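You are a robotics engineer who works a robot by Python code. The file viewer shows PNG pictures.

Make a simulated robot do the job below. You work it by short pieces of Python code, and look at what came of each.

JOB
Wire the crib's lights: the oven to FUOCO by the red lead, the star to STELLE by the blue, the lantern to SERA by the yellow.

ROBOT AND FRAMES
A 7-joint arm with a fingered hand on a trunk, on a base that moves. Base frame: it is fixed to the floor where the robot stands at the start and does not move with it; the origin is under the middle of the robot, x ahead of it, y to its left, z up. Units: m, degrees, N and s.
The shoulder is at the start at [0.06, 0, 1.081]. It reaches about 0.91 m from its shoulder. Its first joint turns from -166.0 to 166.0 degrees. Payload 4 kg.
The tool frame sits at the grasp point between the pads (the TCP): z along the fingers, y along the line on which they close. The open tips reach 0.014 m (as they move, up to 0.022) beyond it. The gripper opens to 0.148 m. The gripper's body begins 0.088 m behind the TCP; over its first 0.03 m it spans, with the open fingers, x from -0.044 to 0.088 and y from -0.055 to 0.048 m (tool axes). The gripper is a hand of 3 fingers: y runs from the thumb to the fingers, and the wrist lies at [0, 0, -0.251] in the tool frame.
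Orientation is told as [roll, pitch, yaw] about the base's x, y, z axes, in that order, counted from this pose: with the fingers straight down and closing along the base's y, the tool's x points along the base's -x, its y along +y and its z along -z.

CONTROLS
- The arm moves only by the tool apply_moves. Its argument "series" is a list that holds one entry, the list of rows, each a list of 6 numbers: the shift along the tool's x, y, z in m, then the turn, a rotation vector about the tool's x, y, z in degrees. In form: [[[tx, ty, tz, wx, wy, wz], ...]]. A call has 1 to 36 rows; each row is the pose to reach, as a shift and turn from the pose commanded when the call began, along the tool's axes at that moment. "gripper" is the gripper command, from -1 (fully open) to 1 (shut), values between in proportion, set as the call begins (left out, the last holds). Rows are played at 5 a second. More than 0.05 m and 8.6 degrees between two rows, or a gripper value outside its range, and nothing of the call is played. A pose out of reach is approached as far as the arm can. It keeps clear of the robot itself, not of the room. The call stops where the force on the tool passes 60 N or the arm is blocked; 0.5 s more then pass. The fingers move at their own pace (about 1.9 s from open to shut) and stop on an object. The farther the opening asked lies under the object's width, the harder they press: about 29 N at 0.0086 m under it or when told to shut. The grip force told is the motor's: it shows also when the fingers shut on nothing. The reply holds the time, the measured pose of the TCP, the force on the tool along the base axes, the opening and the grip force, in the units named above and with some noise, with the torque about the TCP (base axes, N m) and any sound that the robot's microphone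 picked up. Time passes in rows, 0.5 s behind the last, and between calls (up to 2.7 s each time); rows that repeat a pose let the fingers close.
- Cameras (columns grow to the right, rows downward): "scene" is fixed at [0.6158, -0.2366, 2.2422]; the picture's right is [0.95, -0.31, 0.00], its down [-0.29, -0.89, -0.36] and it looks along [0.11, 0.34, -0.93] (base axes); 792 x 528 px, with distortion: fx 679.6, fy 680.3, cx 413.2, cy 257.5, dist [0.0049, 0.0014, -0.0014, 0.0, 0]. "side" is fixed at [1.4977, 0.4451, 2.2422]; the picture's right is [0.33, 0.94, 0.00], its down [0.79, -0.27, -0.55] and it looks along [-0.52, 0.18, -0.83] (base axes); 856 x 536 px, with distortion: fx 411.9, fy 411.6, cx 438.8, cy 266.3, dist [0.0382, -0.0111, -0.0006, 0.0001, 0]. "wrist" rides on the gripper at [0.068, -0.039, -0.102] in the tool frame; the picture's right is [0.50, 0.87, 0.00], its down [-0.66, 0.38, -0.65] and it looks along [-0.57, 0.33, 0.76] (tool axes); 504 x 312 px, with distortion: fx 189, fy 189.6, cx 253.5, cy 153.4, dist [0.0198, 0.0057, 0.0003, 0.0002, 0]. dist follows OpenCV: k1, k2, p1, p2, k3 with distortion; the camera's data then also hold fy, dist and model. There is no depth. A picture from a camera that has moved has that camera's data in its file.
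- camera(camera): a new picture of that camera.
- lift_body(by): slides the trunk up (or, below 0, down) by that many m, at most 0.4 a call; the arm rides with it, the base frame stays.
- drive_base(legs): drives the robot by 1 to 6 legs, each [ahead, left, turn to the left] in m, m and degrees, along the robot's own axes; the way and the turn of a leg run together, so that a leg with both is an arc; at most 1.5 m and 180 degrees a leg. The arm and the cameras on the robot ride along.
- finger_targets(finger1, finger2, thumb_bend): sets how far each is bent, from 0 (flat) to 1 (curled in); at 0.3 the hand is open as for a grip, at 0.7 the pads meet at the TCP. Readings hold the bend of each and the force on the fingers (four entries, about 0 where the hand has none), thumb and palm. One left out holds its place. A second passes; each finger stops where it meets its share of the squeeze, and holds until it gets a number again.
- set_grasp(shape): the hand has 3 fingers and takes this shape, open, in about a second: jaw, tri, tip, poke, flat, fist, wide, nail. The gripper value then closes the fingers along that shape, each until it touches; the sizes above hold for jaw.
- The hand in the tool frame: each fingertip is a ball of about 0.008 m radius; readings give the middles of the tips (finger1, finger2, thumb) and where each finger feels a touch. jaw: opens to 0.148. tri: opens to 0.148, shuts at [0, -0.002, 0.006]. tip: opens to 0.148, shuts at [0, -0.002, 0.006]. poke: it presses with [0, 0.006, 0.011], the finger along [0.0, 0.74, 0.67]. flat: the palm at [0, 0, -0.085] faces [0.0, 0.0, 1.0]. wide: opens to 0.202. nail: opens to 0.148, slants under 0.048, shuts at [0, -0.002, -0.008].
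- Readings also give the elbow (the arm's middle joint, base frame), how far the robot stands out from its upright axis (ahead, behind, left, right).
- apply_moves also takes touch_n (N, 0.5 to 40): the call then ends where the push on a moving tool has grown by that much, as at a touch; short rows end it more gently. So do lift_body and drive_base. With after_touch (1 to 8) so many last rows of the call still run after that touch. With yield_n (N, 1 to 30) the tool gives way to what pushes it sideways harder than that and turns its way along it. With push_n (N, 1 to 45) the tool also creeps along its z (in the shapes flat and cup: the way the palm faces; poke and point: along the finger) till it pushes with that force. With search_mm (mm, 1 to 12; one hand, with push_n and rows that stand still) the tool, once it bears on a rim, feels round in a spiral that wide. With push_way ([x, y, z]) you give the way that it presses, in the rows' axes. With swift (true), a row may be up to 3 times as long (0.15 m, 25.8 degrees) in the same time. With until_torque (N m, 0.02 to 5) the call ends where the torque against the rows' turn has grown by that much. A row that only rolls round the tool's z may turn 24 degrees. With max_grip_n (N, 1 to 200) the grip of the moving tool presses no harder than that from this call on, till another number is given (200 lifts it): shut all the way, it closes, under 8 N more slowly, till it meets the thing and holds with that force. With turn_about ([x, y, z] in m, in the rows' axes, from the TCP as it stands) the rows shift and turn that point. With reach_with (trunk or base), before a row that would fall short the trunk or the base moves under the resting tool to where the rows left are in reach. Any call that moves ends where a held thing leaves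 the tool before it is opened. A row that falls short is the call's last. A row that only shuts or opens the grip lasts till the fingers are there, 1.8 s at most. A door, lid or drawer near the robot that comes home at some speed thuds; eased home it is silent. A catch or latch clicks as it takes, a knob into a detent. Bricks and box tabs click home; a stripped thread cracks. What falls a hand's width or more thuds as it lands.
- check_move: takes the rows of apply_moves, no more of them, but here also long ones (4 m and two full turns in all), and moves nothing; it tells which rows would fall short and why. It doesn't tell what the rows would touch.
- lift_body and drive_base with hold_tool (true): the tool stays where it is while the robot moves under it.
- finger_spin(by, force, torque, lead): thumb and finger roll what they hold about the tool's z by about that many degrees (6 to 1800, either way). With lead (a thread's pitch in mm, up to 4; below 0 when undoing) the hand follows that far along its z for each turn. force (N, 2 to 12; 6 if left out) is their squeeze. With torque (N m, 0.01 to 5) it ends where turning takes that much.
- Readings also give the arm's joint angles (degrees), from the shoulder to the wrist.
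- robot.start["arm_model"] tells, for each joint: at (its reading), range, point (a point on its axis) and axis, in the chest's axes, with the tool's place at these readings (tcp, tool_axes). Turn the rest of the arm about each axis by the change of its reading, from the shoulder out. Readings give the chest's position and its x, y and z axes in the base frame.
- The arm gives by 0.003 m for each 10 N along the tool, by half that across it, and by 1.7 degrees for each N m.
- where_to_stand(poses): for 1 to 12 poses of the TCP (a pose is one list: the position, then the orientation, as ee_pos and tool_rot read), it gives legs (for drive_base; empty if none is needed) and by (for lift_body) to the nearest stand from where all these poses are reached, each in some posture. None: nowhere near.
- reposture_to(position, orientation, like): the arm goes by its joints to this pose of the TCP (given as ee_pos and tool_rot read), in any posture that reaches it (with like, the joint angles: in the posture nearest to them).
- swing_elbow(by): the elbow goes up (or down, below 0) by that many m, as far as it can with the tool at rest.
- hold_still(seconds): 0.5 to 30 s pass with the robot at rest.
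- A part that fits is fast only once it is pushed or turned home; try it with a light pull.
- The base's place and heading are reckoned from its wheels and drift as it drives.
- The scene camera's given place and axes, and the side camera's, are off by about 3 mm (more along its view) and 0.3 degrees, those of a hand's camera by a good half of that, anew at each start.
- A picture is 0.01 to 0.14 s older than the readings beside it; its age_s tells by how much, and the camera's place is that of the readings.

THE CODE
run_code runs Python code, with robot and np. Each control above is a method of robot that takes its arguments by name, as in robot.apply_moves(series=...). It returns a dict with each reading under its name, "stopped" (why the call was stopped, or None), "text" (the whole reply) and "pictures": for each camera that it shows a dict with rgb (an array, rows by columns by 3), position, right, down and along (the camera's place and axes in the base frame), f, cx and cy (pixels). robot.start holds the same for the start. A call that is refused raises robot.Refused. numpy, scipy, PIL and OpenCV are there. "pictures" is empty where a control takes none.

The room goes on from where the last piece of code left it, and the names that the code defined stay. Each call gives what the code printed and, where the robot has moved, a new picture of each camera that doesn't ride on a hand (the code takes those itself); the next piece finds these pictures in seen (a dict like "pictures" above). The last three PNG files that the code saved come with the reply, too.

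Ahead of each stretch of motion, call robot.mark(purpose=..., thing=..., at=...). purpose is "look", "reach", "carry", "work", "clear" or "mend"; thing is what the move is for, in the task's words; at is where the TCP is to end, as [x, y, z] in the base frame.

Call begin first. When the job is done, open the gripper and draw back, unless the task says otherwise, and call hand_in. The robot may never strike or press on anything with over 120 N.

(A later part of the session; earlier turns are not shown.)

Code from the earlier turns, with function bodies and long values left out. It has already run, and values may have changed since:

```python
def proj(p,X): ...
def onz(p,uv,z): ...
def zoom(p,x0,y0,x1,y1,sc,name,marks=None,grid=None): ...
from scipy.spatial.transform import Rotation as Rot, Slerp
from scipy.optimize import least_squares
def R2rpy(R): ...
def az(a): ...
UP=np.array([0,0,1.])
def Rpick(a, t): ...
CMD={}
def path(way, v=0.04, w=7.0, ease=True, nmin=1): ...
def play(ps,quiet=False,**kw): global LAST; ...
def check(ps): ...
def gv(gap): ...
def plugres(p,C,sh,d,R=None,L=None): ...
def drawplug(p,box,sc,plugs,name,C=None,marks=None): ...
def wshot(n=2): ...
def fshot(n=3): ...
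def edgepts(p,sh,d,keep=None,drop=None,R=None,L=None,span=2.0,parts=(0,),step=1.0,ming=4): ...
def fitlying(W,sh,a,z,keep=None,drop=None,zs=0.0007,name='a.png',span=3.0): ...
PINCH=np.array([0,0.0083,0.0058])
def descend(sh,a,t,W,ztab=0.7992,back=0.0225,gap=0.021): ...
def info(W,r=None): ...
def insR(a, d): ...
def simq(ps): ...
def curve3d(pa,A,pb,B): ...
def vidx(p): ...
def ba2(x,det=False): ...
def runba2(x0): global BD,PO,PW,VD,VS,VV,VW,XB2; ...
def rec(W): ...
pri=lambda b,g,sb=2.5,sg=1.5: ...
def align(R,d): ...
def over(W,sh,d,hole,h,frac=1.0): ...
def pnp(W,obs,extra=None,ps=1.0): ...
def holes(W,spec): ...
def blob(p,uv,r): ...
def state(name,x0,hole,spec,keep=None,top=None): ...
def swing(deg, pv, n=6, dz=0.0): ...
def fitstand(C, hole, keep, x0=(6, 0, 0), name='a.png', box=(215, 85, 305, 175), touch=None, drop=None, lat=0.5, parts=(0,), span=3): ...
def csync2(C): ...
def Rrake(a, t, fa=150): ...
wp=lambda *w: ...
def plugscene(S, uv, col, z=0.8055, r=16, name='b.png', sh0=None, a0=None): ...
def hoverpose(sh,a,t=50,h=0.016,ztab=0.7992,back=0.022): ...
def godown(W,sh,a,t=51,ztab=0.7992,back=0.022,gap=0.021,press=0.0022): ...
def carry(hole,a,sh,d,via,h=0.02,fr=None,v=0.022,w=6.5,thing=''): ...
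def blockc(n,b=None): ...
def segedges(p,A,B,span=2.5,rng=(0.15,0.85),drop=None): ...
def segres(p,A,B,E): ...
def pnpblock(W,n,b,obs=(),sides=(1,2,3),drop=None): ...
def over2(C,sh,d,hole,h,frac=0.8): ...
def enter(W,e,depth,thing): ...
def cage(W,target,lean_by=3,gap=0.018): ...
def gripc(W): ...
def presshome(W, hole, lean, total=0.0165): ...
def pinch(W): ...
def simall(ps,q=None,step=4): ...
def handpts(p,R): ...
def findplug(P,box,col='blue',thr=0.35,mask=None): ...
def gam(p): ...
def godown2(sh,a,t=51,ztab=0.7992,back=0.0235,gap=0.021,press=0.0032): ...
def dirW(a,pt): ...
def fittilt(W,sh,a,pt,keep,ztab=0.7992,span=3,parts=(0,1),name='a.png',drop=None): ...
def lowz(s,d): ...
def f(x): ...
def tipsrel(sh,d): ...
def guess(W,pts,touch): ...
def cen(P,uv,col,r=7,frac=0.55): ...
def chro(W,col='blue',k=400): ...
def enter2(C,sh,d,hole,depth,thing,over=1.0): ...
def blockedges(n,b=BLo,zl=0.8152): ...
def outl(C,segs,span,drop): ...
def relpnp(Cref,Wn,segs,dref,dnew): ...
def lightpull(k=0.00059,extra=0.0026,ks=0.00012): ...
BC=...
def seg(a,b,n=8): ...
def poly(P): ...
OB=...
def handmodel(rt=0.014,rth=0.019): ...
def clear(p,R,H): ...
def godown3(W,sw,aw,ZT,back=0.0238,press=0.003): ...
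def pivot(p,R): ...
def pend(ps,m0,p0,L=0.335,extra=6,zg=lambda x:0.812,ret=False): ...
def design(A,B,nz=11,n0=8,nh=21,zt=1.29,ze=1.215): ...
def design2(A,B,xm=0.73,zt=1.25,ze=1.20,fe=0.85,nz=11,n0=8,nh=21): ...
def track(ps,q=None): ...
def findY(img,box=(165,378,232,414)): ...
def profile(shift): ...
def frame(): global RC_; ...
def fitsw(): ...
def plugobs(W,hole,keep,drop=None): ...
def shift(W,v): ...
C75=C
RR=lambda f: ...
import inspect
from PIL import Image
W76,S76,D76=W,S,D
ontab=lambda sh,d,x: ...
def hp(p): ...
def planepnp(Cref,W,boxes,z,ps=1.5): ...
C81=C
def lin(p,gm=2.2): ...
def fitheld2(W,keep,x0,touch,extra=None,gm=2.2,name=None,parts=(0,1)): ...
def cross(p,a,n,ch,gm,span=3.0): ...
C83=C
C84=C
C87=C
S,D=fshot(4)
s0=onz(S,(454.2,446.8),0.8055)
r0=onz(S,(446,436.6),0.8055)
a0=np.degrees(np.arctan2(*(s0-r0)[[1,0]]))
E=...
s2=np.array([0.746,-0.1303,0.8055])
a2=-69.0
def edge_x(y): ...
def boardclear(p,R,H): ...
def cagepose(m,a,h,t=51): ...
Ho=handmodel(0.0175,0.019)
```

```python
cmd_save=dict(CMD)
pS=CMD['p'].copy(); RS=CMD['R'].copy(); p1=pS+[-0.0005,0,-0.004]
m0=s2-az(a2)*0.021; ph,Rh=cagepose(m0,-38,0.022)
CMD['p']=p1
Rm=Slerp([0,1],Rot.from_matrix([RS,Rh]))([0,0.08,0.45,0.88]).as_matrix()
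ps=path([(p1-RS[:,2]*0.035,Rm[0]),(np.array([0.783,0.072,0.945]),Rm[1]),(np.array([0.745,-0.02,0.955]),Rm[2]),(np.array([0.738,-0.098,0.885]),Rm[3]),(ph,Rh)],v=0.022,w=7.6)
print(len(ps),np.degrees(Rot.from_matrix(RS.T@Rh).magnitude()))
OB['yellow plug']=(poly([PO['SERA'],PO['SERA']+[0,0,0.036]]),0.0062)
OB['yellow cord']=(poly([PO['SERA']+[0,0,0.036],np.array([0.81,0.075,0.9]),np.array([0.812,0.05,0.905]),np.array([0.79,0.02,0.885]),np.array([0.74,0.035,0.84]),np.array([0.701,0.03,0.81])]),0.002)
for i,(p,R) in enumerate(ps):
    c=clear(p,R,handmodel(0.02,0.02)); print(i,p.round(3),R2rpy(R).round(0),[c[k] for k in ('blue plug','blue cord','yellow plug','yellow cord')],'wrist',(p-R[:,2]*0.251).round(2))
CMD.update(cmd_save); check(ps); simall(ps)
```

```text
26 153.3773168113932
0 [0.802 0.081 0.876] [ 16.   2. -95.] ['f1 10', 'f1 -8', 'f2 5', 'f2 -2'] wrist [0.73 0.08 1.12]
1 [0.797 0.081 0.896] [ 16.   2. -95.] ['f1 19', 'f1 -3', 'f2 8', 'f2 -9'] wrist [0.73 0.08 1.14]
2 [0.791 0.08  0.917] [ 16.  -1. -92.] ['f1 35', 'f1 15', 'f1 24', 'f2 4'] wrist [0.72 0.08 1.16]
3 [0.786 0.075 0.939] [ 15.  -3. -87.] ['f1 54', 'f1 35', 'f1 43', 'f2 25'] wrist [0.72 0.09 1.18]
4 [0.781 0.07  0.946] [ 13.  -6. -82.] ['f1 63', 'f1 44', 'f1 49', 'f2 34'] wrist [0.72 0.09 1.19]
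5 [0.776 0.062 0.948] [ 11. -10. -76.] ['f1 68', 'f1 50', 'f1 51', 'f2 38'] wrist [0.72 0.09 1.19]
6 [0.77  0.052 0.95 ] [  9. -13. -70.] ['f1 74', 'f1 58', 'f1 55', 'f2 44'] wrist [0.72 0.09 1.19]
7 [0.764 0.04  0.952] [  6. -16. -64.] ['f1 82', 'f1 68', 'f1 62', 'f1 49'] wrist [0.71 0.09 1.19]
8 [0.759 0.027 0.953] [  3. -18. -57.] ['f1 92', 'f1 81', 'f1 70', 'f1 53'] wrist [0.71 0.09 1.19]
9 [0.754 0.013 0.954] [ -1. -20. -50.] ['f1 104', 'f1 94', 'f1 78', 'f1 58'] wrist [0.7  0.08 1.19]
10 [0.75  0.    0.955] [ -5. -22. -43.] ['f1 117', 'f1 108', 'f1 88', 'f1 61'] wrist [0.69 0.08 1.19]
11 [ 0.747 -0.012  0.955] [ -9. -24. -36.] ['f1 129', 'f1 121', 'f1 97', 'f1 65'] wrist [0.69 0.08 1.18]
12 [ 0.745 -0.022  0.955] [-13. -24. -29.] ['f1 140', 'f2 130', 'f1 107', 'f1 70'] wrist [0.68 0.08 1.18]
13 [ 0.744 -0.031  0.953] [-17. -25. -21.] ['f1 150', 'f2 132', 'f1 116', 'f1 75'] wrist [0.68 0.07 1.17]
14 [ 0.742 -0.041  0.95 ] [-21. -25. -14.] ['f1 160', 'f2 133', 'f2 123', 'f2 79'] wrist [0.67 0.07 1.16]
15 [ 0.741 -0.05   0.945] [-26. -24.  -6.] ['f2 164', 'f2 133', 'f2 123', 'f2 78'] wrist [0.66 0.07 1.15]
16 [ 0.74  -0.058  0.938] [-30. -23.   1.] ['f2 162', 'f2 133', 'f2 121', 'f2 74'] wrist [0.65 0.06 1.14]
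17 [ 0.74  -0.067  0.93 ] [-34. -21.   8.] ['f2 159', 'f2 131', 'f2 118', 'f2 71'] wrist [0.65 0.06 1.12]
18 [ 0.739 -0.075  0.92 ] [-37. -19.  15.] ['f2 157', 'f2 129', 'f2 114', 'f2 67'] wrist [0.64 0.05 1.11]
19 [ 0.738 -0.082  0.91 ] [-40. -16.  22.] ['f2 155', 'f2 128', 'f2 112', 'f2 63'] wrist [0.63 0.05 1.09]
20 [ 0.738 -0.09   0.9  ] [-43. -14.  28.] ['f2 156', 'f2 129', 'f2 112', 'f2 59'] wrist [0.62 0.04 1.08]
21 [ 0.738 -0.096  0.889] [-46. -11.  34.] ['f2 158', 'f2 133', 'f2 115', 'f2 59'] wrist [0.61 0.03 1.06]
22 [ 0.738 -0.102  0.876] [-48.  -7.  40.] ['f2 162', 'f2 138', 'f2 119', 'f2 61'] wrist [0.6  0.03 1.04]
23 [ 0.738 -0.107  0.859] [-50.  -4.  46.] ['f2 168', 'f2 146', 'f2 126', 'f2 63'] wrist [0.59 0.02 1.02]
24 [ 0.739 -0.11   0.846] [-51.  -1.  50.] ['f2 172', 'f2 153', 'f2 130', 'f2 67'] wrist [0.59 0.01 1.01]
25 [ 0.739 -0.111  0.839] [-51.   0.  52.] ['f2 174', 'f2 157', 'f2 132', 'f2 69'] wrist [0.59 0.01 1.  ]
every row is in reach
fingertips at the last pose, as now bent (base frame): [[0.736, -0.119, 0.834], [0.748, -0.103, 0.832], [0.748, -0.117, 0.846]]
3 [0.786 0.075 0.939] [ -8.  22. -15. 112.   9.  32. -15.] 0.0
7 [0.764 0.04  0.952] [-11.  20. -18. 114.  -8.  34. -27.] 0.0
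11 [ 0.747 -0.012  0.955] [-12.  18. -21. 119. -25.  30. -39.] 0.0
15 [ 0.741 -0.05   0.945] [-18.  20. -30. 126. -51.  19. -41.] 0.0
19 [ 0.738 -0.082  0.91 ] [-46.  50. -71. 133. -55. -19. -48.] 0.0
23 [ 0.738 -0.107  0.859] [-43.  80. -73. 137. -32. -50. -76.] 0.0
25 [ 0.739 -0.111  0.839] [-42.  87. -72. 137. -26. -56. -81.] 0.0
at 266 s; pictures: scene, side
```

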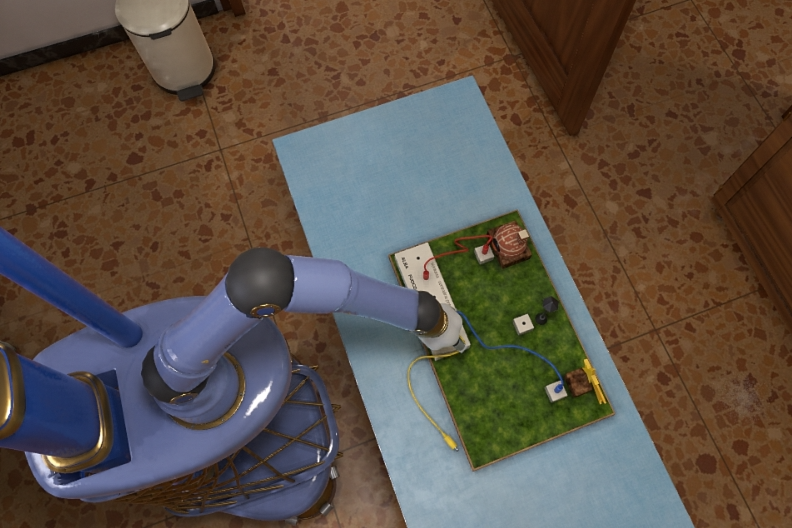

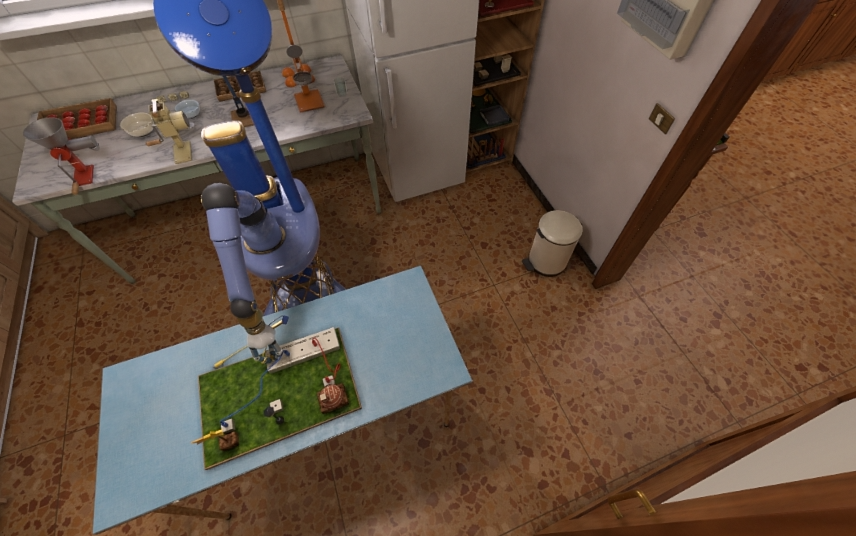

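```python
CMD.update(cmd_save)
robot.mark(purpose='clear',thing='yellow plug in SERA',at=[float(v) for v in ps[3][0]])
r=play([(pS+(p1-pS)*0.7,RS),(p1,RS),(p1,RS)],gripper=gv(0.026))
assert r['stopped'] is None and max(r['finger forces'])<1.0
robot.mark(purpose='reach',thing='loose yellow plug',at=[float(v) for v in ph-[0,0,0.021]])
r=play(ps); print(r['elbow'])
W=wshot(5); info(W); W88=W; S,D=fshot(3)
Image.fromarray(gam(W)['rgb']).resize((1512,936),Image.LANCZOS).save('w.png')
zoom(gam(S),350,280,540,480,5,'b.png',grid=10)
```

```text
stopped: None | clock: 267.0 | ee_pos: [0.8057, 0.0798, 0.8681] | tool_rot: [16.6, 1.4, -94.8] | wrist_force: [-0.3, 0.6, 0.0] | moment: [-0.02, -0.04, 0.01] | finger_gap: 0.0283 | finger_force: 0.1 | bend: [0.61, 0.62, 0.63] | finger forces: [0.1, 0.0, 0.1, 0.0, 0.1, 0.0] | fingertips: [[0.0212, 0.0129, 0.0063], [-0.0199, 0.0111, 0.006], [0.0003, -0.0218, 0.0055]] | joint angles: [-2.3, 31.8, -9.6, 112.4, 19.1, 20.5, -16.9]
  + joints allow a turn about the tool's z of [230.0, -230.0]
stopped: None | clock: 272.7 | ee_pos: [0.7406, -0.1121, 0.8398] | tool_rot: [-51.3, 0.1, 52.1] | wrist_force: [0.3, 0.2, 0.6] | moment: [-0.03, 0.01, -0.01] | finger_gap: 0.0266 | finger_force: 0.0 | bend: [0.63, 0.63, 0.63] | finger forces: [0.1, 0.0, 0.0, 0.0, 0.0, 0.1] | fingertips: [[0.0191, 0.01, 0.0062], [-0.0184, 0.0101, 0.0067], [-0.0001, -0.0206, 0.0064]] | joint angles: [-43.7, 91.5, -73.7, 136.8, -26.5, -57.7, -76.1]
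  + joints allow a turn about the tool's z of [360.0, -120.0]
[0.5758, 0.3261, 1.0601]
cam tool [ 0.7427 -0.1094  0.839 ] [-51.39   0.21  52.07] tips [[0.7299, -0.1237, 0.8274], [0.7532, -0.0943, 0.8268], [0.7569, -0.1203, 0.8511]]
at 273 s; pictures: scene, side, w.png, b.png
```

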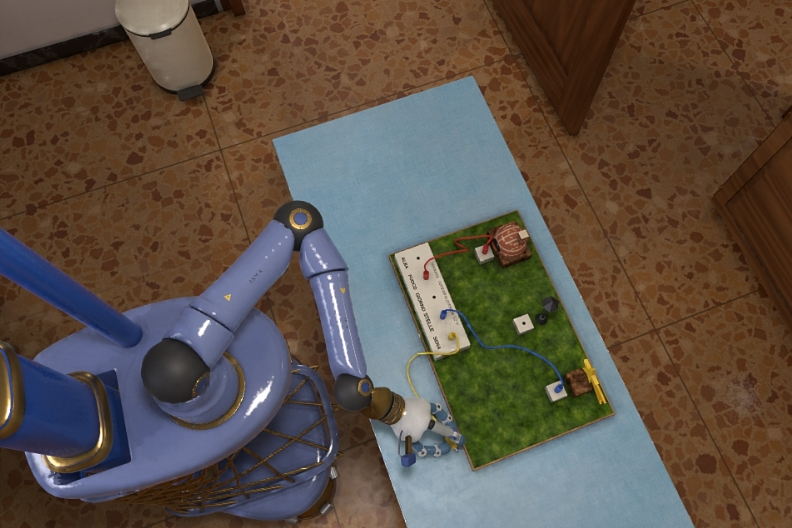

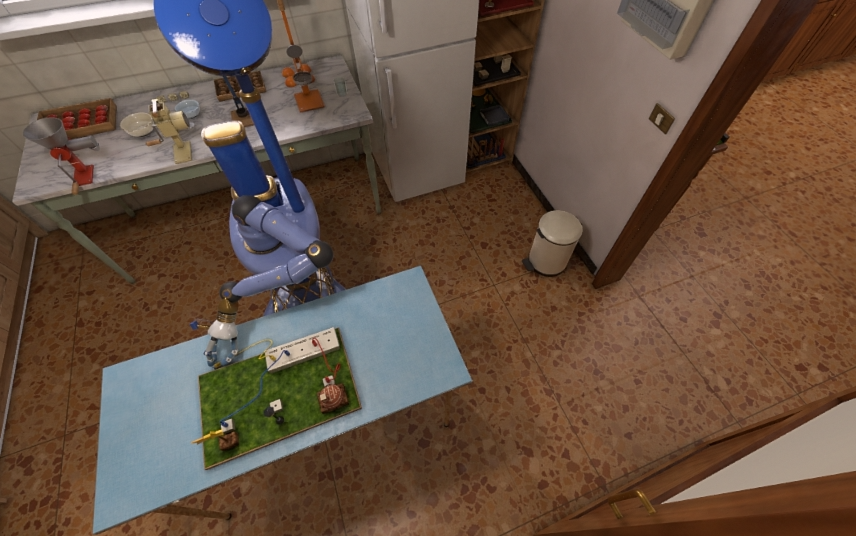

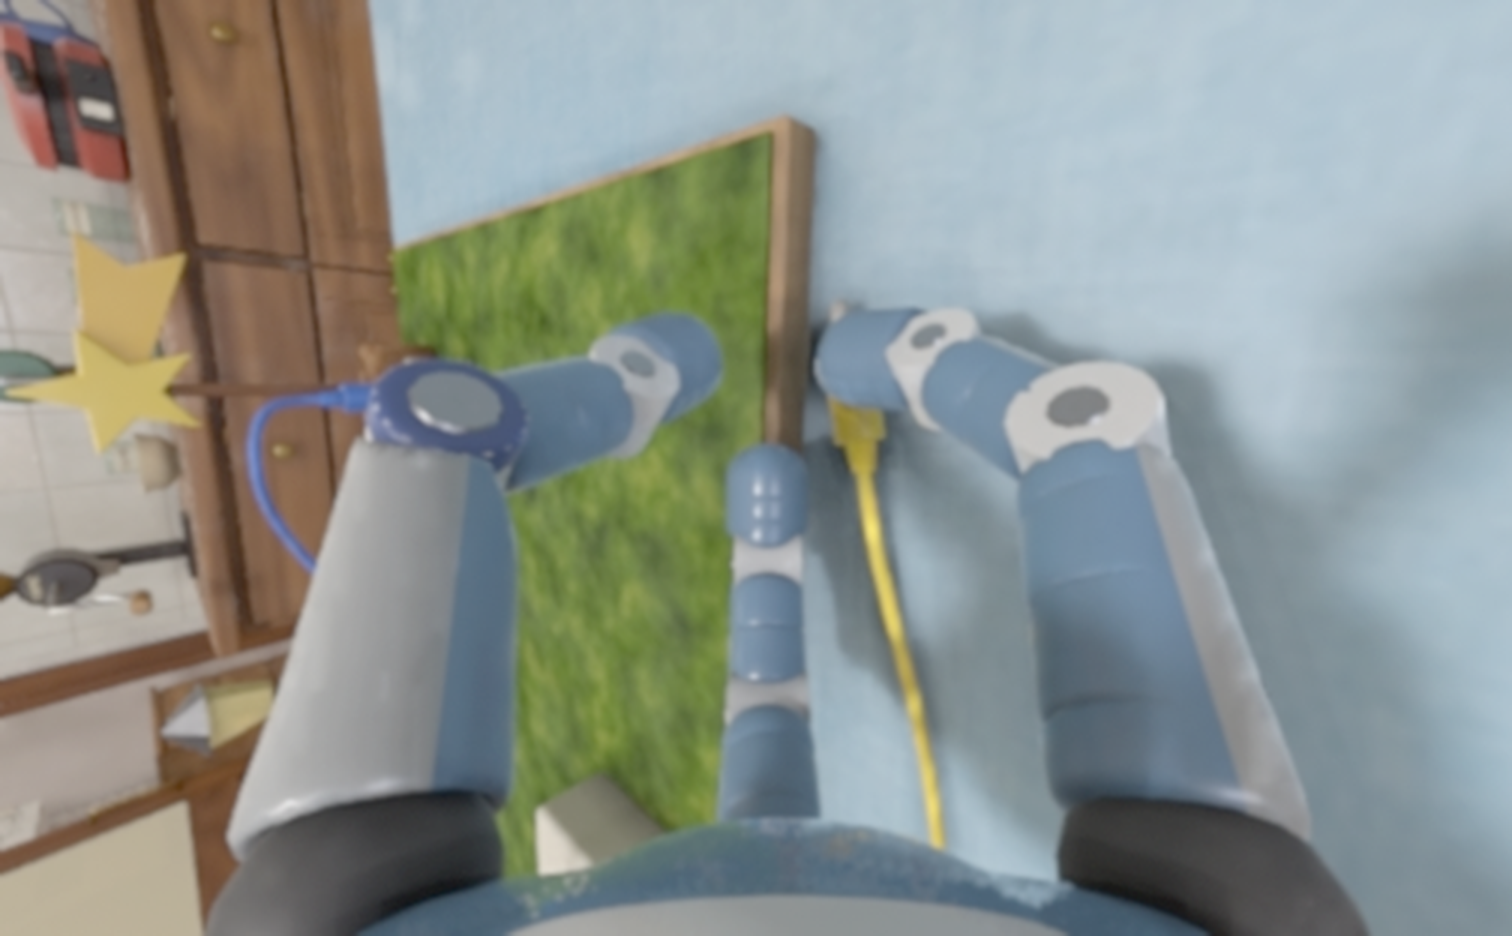

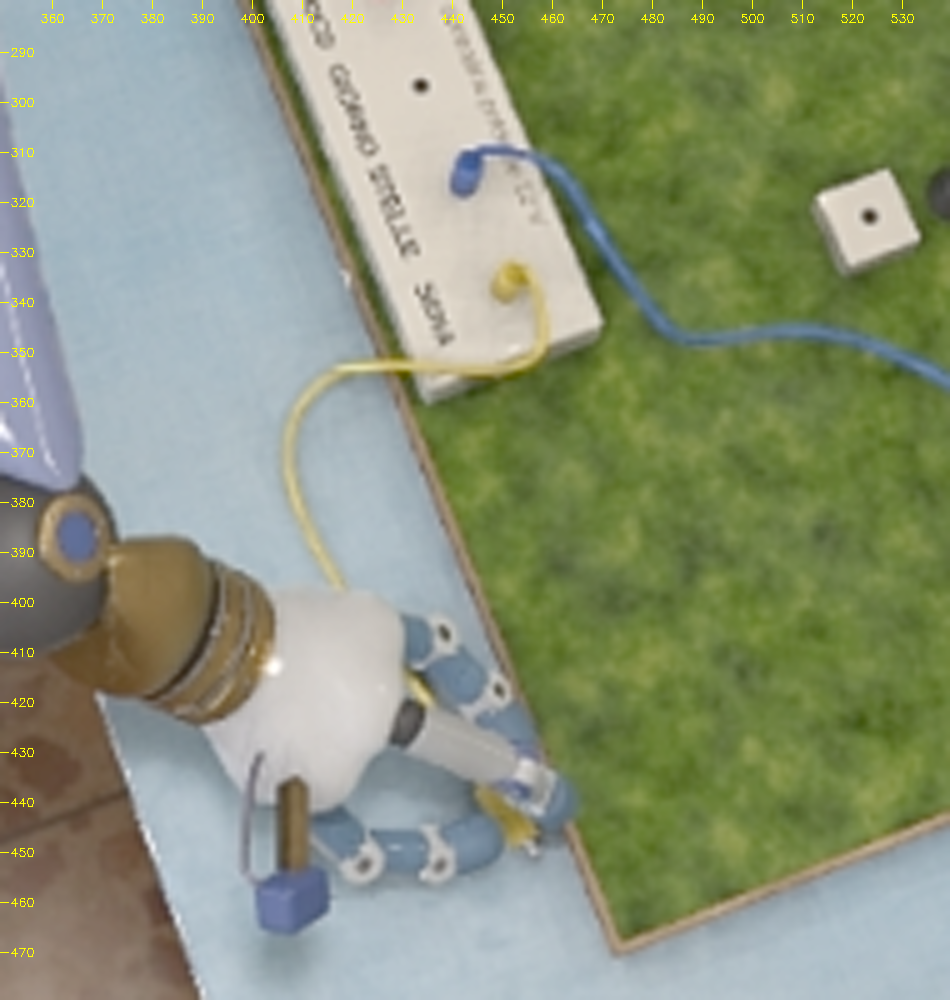

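```python
W=W88; S88,D88=S,D
mk=[]
for uv in [(270.5,60),(269.5,90),(268,125),(267,142)]:
    print('bottom edge',uv,onz(W,uv,0.7992).round(4),round(edge_x(onz(W,uv,0.7992)[1]),4))
L1=proj(W,np.array([[edge_x(y),y,0.7992] for y in np.arange(-0.183,-0.08,0.01)])); L2=proj(W,np.array([[edge_x(y),y,0.8152] for y in np.arange(-0.183,-0.08,0.01)]))
zoom(gam(W),230,30,320,170,7,'a.png',grid=10,marks=np.vstack([L1,L2,proj(W,np.array([s2+az(a2)*t for t in (0.009,0,-0.0273,-0.036)]))]))
a_=zoom(S76,432,302,462,342,14,None); b_=zoom(S88,432,302,462,342,14,None); c_=zoom(D76,268,340,298,366,14,None); d_=zoom(D88,268,340,298,366,14,None)
Image.fromarray(np.vstack([np.hstack([a_,b_]),np.hstack([c_,d_])])).save('b.png')
```

```text
bottom edge (270.5, 60) [ 0.7678 -0.1707  0.7992] 0.764
bottom edge (269.5, 90) [ 0.7663 -0.1471  0.7992] 0.763
bottom edge (268, 125) [ 0.7649 -0.1178  0.7992] 0.7617
bottom edge (267, 142) [ 0.7645 -0.1027  0.7992] 0.761
at 273 s; pictures: a.png, b.png
```

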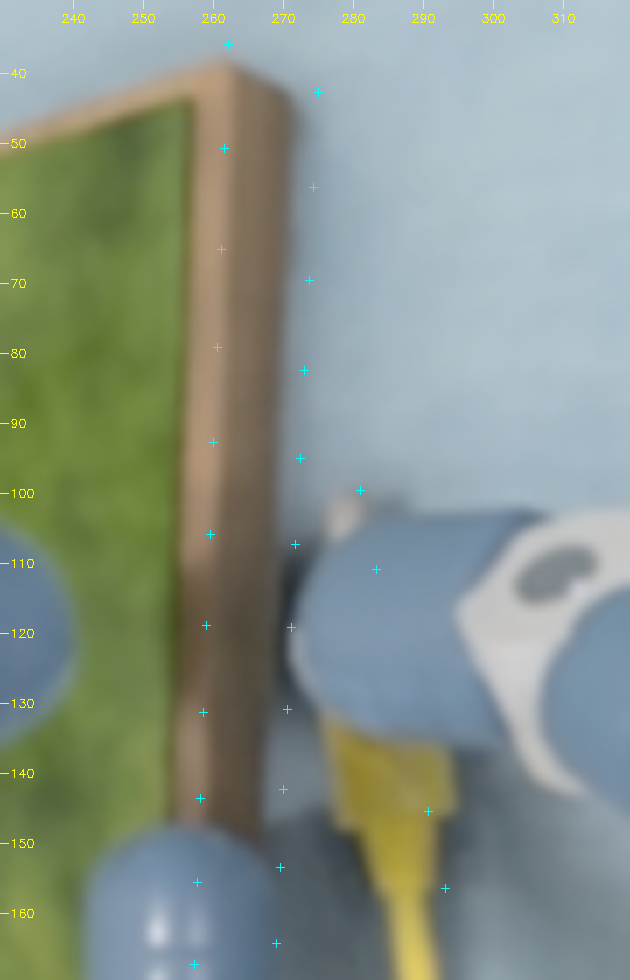

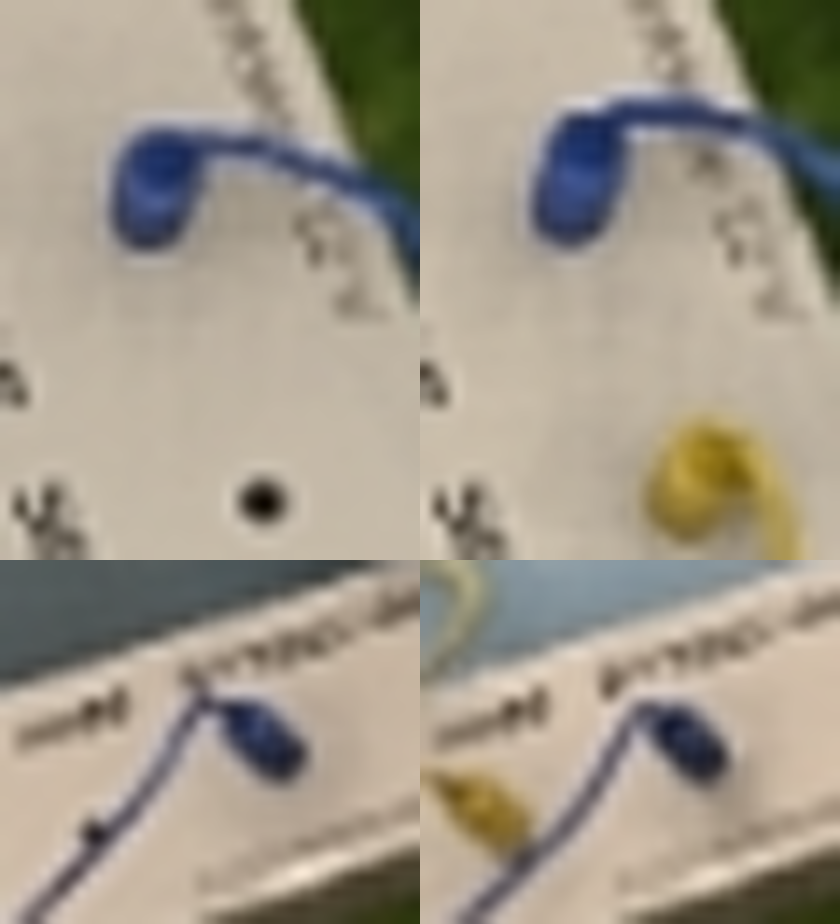

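```python
for nm,Cx in [('75',C75),('81',C81),('83',C83),('84',C84),('87',C87)]:
    u=proj(Cx,PO['STELLE'])[0]; print(nm,end=' '); fitstand(Cx,'STELLE',[(u[0]-25,u[1]-25,u[0]+60,u[1]+65)],x0=(2,0,0),name=None,parts=(0,1),box=(240,10,330,100))
W=W88
r0=onz(W,(285.5,145),0.8054); t0=onz(W,(278.7,101.5),0.8054); print(r0,t0,np.linalg.norm(r0-t0),np.degrees(np.arctan2(*(t0-r0)[[1,0]])))
aa=np.degrees(np.arctan2(*(t0-r0)[[1,0]])); ss=r0+az(aa)*0.0273
x=np.r_[ss[:2]*1000,aa]
for it in range(4):
    s_=np.r_[x[:2]/1000,0.8054]; E=edgepts(W,s_,az(x[2]),[(272,134,300,160)],span=2,parts=(0,1))
    x=least_squares(lambda x:np.r_[plugres(W,E,np.r_[x[:2]/1000,0.8054],az(x[2]))/np.sqrt(len(E)/10)/.3,(proj(W,np.r_[x[:2]/1000,0.8054]+az(x[2])*0.0075)[0]-(278.8,102.5))/[.5,1]],x,loss='soft_l1').x
sw=np.r_[x[:2]/1000,0.8054]; aw=x[2]; print(sw.round(4),round(aw,1)); drawplug(gam(W),(245,85,325,165),9,[(sw,az(aw))],'a.png',E)
def edge_x(y): return 0.7597-0.046*y
Ho=handmodel(0.0175,0.019)
for back in (0.019,0.021):
  for lat in (0,0.001):
    for ah in (-42,-38,-34):
      m=sw-az(aw)*back+az(aw+90)*lat; p,R=cagepose(m,ah,0.0015); tips=[p+R@np.array([s*0.0174,0.0105,0.0058]) for s in (1,-1)]
      print(back,lat,ah,boardclear(p,R,Ho)['f2'],[(round(float((sw-t)@az(aw)*1000),1),round(float((t-sw)@az(aw+90)*1000),1)) for t in tips])
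```

```text
75 standing: gap mm, lean x,y deg, side [ 3.6 -4.7 -0.9 -0.2 -0.6] sd [0.6 1.7 0.6 0.4 0.2] cost 7.9 143
81 standing: gap mm, lean x,y deg, side [ 3.3 -1.9 -1.8 -0.2 -0.4] sd [0.6 1.5 0.6 0.4 0.2] cost 6.7 134
83 standing: gap mm, lean x,y deg, side [ 1.8  0.9 -2.4  0.2 -0.7] sd [0.8 0.9 0.4 0.4 0.2] cost 3.3 108
84 standing: gap mm, lean x,y deg, side [ 2.6  3.5 -1.1  0.  -0.4] sd [0.8 0.9 0.4 0.3 0.2] cost 7.8 113
87 standing: gap mm, lean x,y deg, side [ 2.2  3.6 -1.1  0.3 -0.5] sd [0.8 1.1 0.4 0.4 0.2] cost 6.2 121
[ 0.74097072 -0.10431784  0.8054    ] [ 0.75126624 -0.13729654  0.8054    ] 0.03454840543733828 -72.66232018982878
[ 0.7486 -0.1293  0.8054] -72.0
0.019 0 -42 0.9 [(11.5, -15.8), (28.9, 14.4)]
0.019 0 -38 3.0 [(10.4, -15.2), (29.9, 13.6)]
0.019 0 -34 4.1 [(9.4, -14.6), (30.8, 12.9)]
0.019 0.001 -42 -0.0 [(11.5, -14.8), (28.9, 15.4)]
0.019 0.001 -38 2.0 [(10.4, -14.2), (29.9, 14.6)]
0.019 0.001 -34 3.1 [(9.4, -13.6), (30.8, 13.9)]
0.021 0 -42 1.5 [(13.5, -15.8), (30.9, 14.4)]
0.021 0 -38 3.5 [(12.4, -15.2), (31.9, 13.6)]
0.021 0 -34 4.6 [(11.4, -14.6), (32.8, 12.9)]
0.021 0.001 -42 0.5 [(13.5, -14.8), (30.9, 15.4)]
0.021 0.001 -38 2.6 [(12.4, -14.2), (31.9, 14.6)]
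0.021 0.001 -34 3.6 [(11.4, -13.6), (32.8, 13.9)]
at 273 s; pictures: a.png
```

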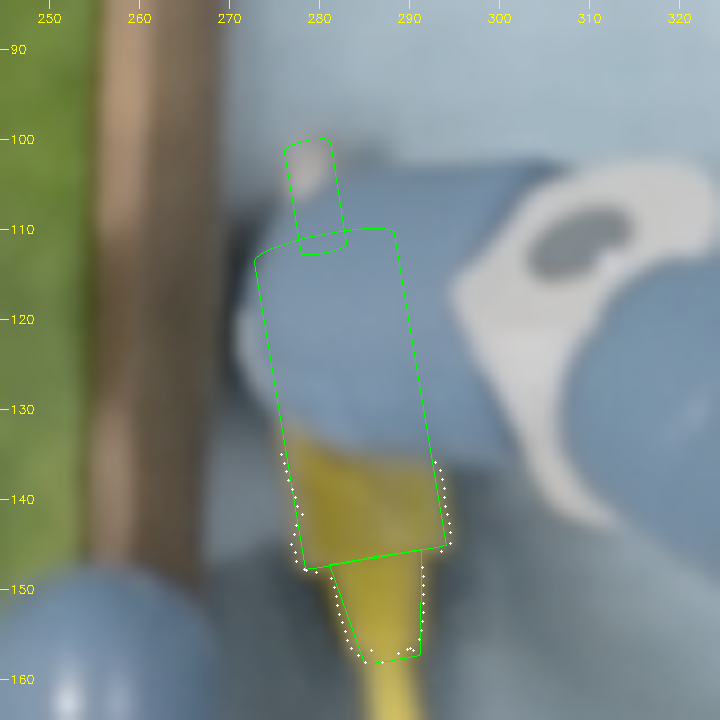

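```python
csync2(W88)
m=sw-az(aw)*0.0205+az(aw+90)*0.0003
pa,Ra=cagepose(m,-37,0.012); pb,Rb=cagepose(m,-37,0.002)
dn=[(pa+[0,0,0.005]+(CMD['p']-pa)*[.3,.3,0],Ra),(pa,Ra),(pb+[0,0,0.006],Rb),(pb+[0,0,0.003],Rb),(pb+[0,0,0.0005],Rb)]
c0=dict(CMD); CMD['p'],CMD['R']=dn[-1]
sl_=path([cagepose(m+[-0.006,0,0],-44,0.002),cagepose(m+[-0.017,-0.001,0],-59,0.002),cagepose(m+[-0.040,-0.003,0],-76,0.002)],v=0.005,w=5.5)
CMD.update(c0); ps=dn+sl_
print(len(ps),[boardclear(p,R,Ho)['f2'] for p,R in ps])
robot.mark(purpose='mend',thing='slide the loose yellow plug away from the board',at=[float(v) for v in ps[-1][0]])
r=play(ps,gripper=gv(0.021),touch_n=6)
W=wshot(5); info(W); W89=W; S,D=fshot(2)
zoom(gam(W),170,40,340,210,6,'a.png',grid=10)
zoom(gam(S),350,320,500,480,6,'b.png',grid=10)
```

```text
15 [6.1, 3.9, 3.4, 3.4, 3.4, 4.8, 6.1, 7.0, 8.0, 10.1, 13.1, 15.2, 17.2, 18.3, 19.0]
stopped: None | clock: 276.1 | ee_pos: [0.7009, -0.1149, 0.8215] | tool_rot: [-50.7, -0.6, 13.9] | wrist_force: [-0.3, -0.3, 0.3] | moment: [0.0, 0.01, -0.03] | finger_gap: 0.0212 | finger_force: 0.0 | bend: [0.65, 0.64, 0.64] | finger forces: [0.0, 0.0, 0.1, 0.1, 0.0, 0.0] | fingertips: [[0.0164, 0.009, 0.0062], [-0.0164, 0.0085, 0.0056], [0.0001, -0.0181, 0.0065]] | joint angles: [-42.7, 69.7, -57.7, 126.7, -35.6, -2.7, -54.0]
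  + joints allow a turn about the tool's z of [360.0, -180.0]
cam tool [ 0.7007 -0.1144  0.8211] [-50.83  -0.46  13.72] tips [[0.6846, -0.1174, 0.8101], [0.7164, -0.1095, 0.8111], [0.7044, -0.1305, 0.8311]]
at 276 s; pictures: scene, side, a.png, b.png
```

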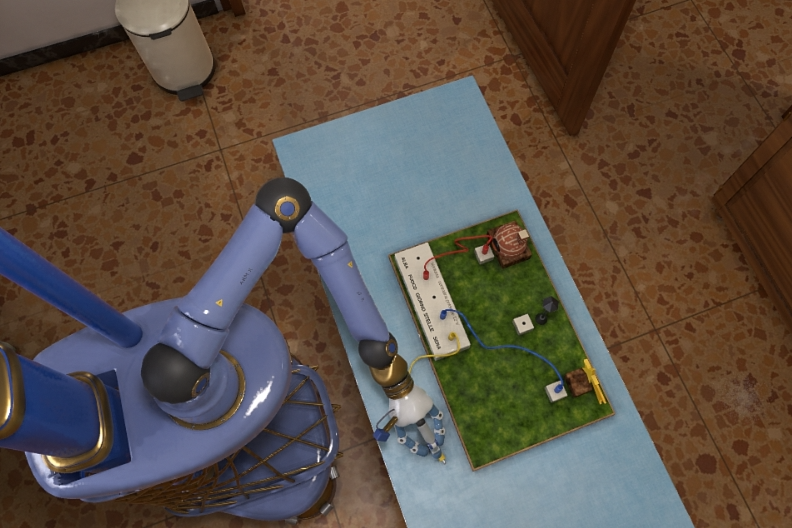

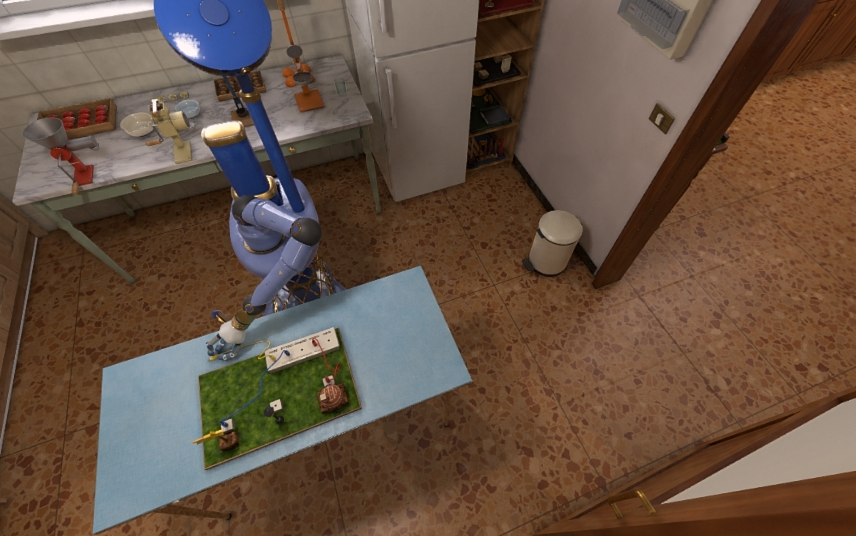

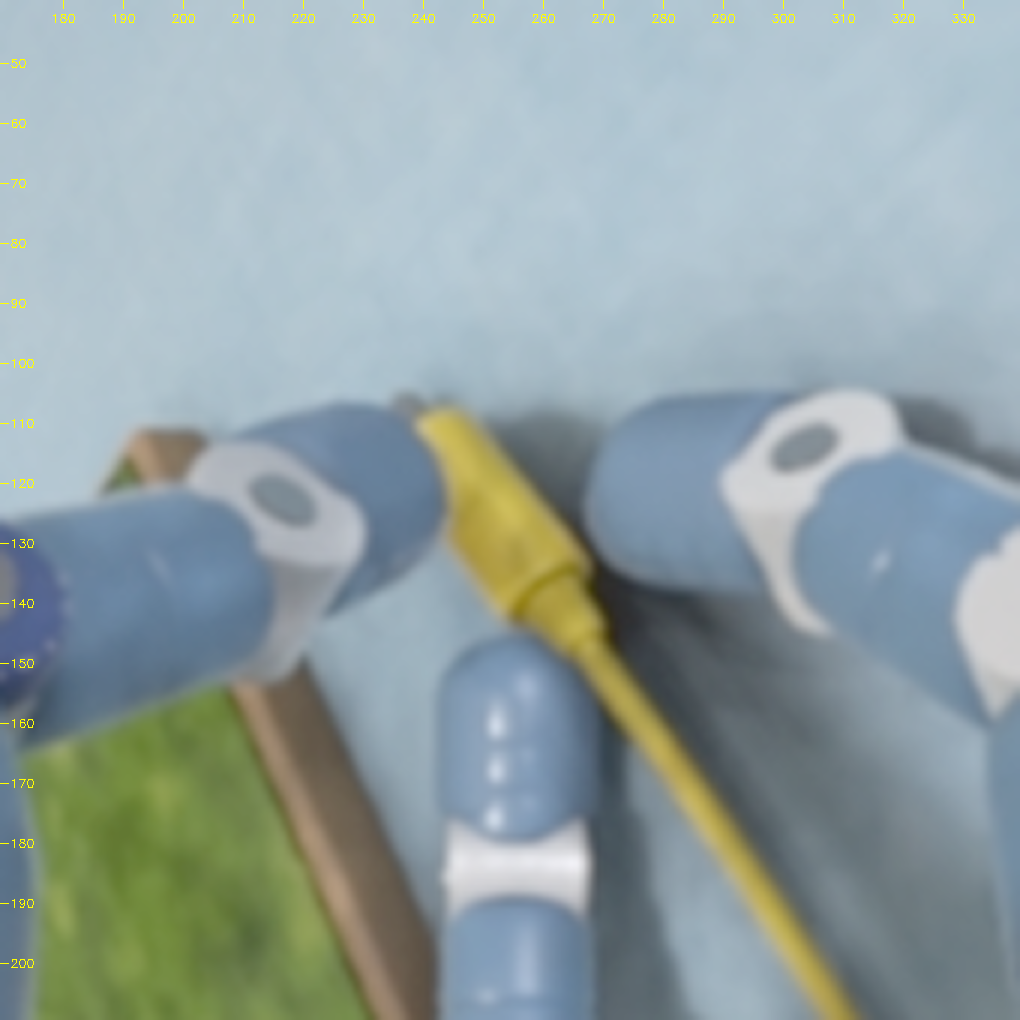

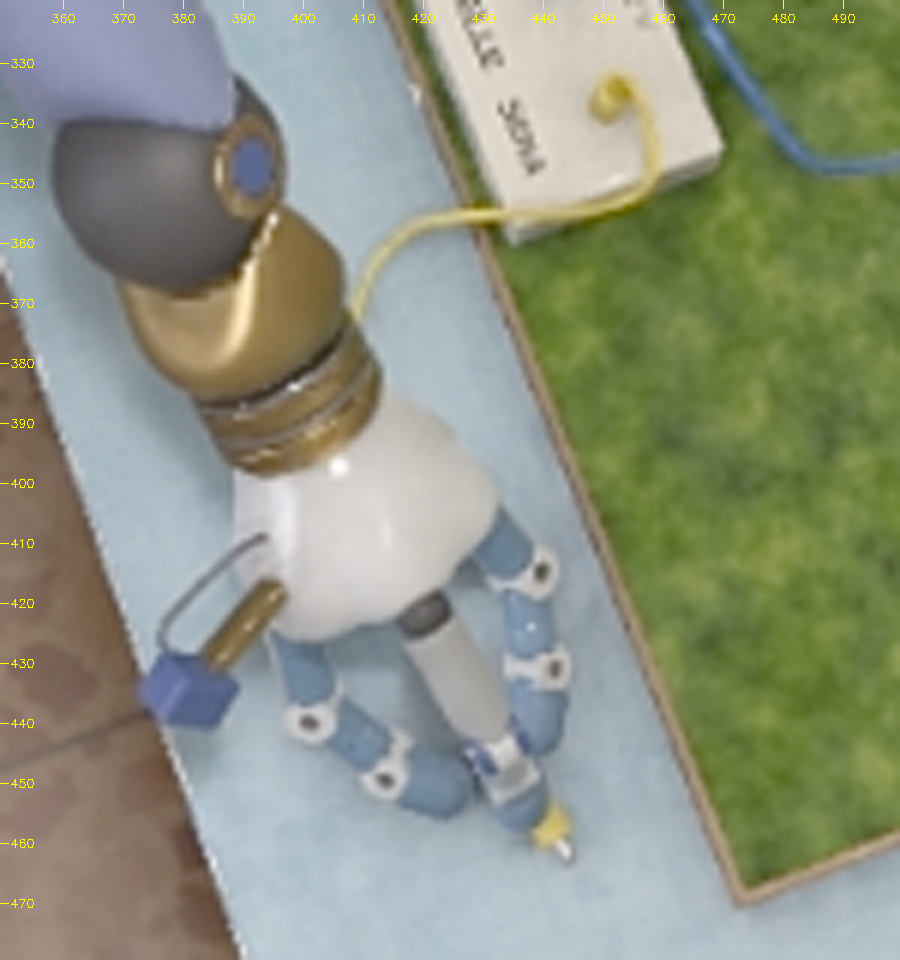

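```python
W=W89
r0=onz(W,(261.5,139.5),0.8054); s0=onz(W,(241.5,114),0.8054); print(r0,s0,np.linalg.norm(r0-s0),np.degrees(np.arctan2(*(s0-r0)[[1,0]])))
keep=[(241,102,275,138),(246,128,258,144),(266,136,275,150)]
sw,aw=fitlying(W,s0,np.degrees(np.arctan2(*(s0-r0)[[1,0]])),0.8054,keep=keep,zs=0.0002,name='a.png')
st,at,pt=fittilt(W,sw,aw,0,keep,name='b.png')
tips=info(W)
for s_,d_ in [(sw,az(aw)),(st,dirW(at,pt))]:
    for t in tips:
        v=t-s_; l=np.cross(UP,d_); l/=np.linalg.norm(l); n=np.cross(d_,l); print('along',round(-v@d_*1000,1),'lat',round(v@l*1000,1),'up',round(v@n*1000,1),end=' | ')
    print()
print('cord',[onz(W,uv,0.801).round(4).tolist() for uv in [(270,152),(283,170),(296,188),(309,207)]])
```

```text
[ 0.7080637  -0.11853145  0.8054    ] [ 0.71500806 -0.14636468  0.8054    ] 0.02868645817543198 -75.99079303758204
lying [ 714.3 -145.9  805.4  -76. ] 0.22 64
tilted [ 713.7 -145.1  805.9  -73.9    3.7] sd [0.8 0.8 1.1 1.8 2.7] cost 2.92 76
cam tool [ 0.7007 -0.1144  0.8211] [-50.83  -0.46  13.72] tips [[0.6846, -0.1174, 0.8101], [0.7164, -0.1095, 0.8111], [0.7044, -0.1305, 0.8311]]
along 34.8 lat -21.9 up 4.7 | along 34.8 lat 10.9 up 5.7 | along 17.4 lat -5.9 up 25.6 | 
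along 34.9 lat -20.3 up 1.9 | along 33.7 lat 12.5 up 3.1 | along 18.2 lat -4.9 up 24.0 | 
cord [[0.7094, -0.108, 0.801], [0.706, -0.0913, 0.801], [0.7029, -0.0761, 0.801], [0.7004, -0.0615, 0.801]]
at 276 s; pictures: a.png, b.png
```

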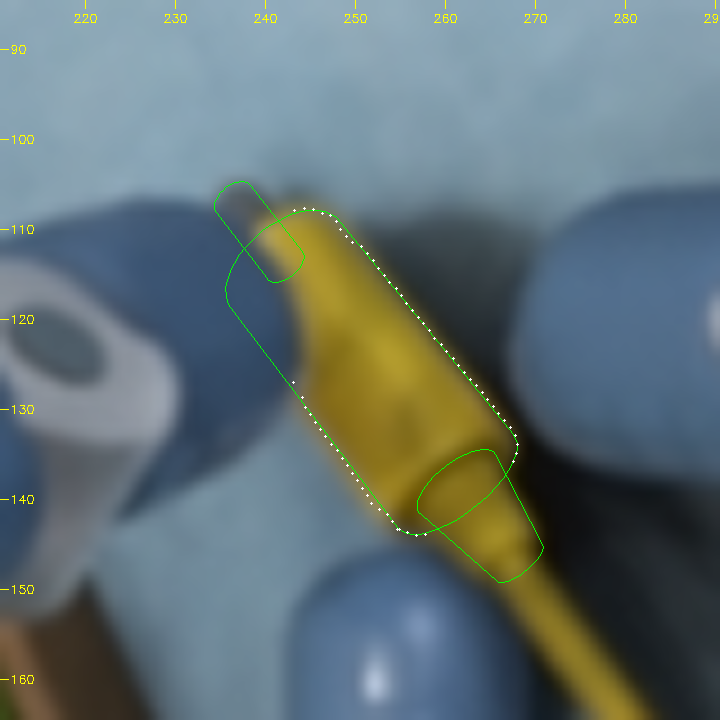

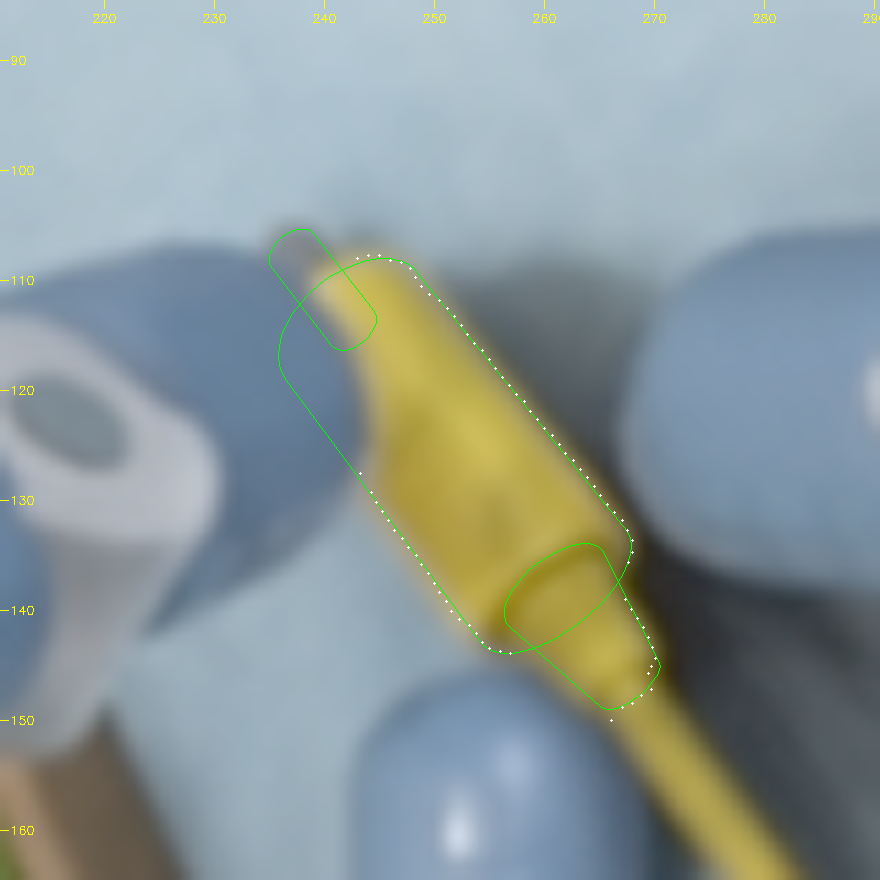

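```python
csync2(W89)
swm=0.7*sw+0.3*st; am=-75.7
g_,Rg=hoverpose(swm,am,51,0,ztab=0.7992,back=0.0240)
e=g_-CMD['p']; f_=az(am); l_=az(am+90); print('fwd',e@f_,'lat',e@l_,'dz',e[2])
P=lambda uf,ul,h:(g_-f_*(e@f_)*(1-uf)-l_*(e@l_)*(1-ul)+[0,0,h],Rg)
ps=[P(0.12,0.6,0.003),P(0.45,1,0.003),P(0.85,1,0.0025),P(1,1,0.001),P(1,1,-0.001),P(1,1,-0.0028),P(1,1,-0.0028)]
robot.mark(purpose='reach',thing='loose yellow plug',at=[float(v) for v in g_])
r=play(ps,touch_n=12)
W=wshot(5); tips=info(W); W90=W
keep=[(243,104,266,124),(244,126,262,146),(262,140,284,158)]
sw1,aw1=fitlying(W,sw,aw,0.8054,keep=keep,zs=0.0002,name='a.png')
for t in tips:
    v=t-sw1; print('along',round(-v@az(aw1)*1000,1),'lat',round(v@az(aw1+90)*1000,1),'up',round(v[2]*1000,1),end=' | ')
```

```text
fwd 0.010324422171430783 lat 0.0053322055202659835 dz -0.0038251590326110474
stopped: None | clock: 278.0 | ee_pos: [0.7081, -0.1238, 0.8163] | tool_rot: [-51.1, 0.1, 14.5] | wrist_force: [0.0, 0.6, 8.5] | moment: [0.02, -0.01, 0.02] | finger_gap: 0.021 | finger_force: 0.2 | bend: [0.66, 0.66, 0.64] | finger forces: [4.1, 4.7, 0.1, 0.0, 0.0, 0.1] | fingertips: [[0.0153, 0.006, 0.0043], [-0.0147, 0.0056, 0.0053], [0.0001, -0.0181, 0.0065]] | joint angles: [-40.8, 70.9, -57.4, 124.7, -36.0, -2.9, -54.4]
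  + touch [[0.0181, 0.0131, 0.0102], [-0.0174, 0.013, 0.0107], None]
  + joints allow a turn about the tool's z of [360.0, -180.0]
cam tool [ 0.709  -0.1223  0.8165] [-51.2    0.16  14.36] tips [[0.6941, -0.1257, 0.8092], [0.7234, -0.1192, 0.8088], [0.713, -0.1382, 0.8266]]
touch world [[0.6914, -0.1265, 0.8], [0.7259, -0.1181, 0.7996], None]
lying [ 714.2 -147.8  805.4  -88.4] 0.3 39
along 22.7 lat -19.5 up 3.8 | along 28.3 lat 10.0 up 3.4 | along 9.6 lat -0.9 up 21.1 |
at 278 s; pictures: scene, side, a.png
```

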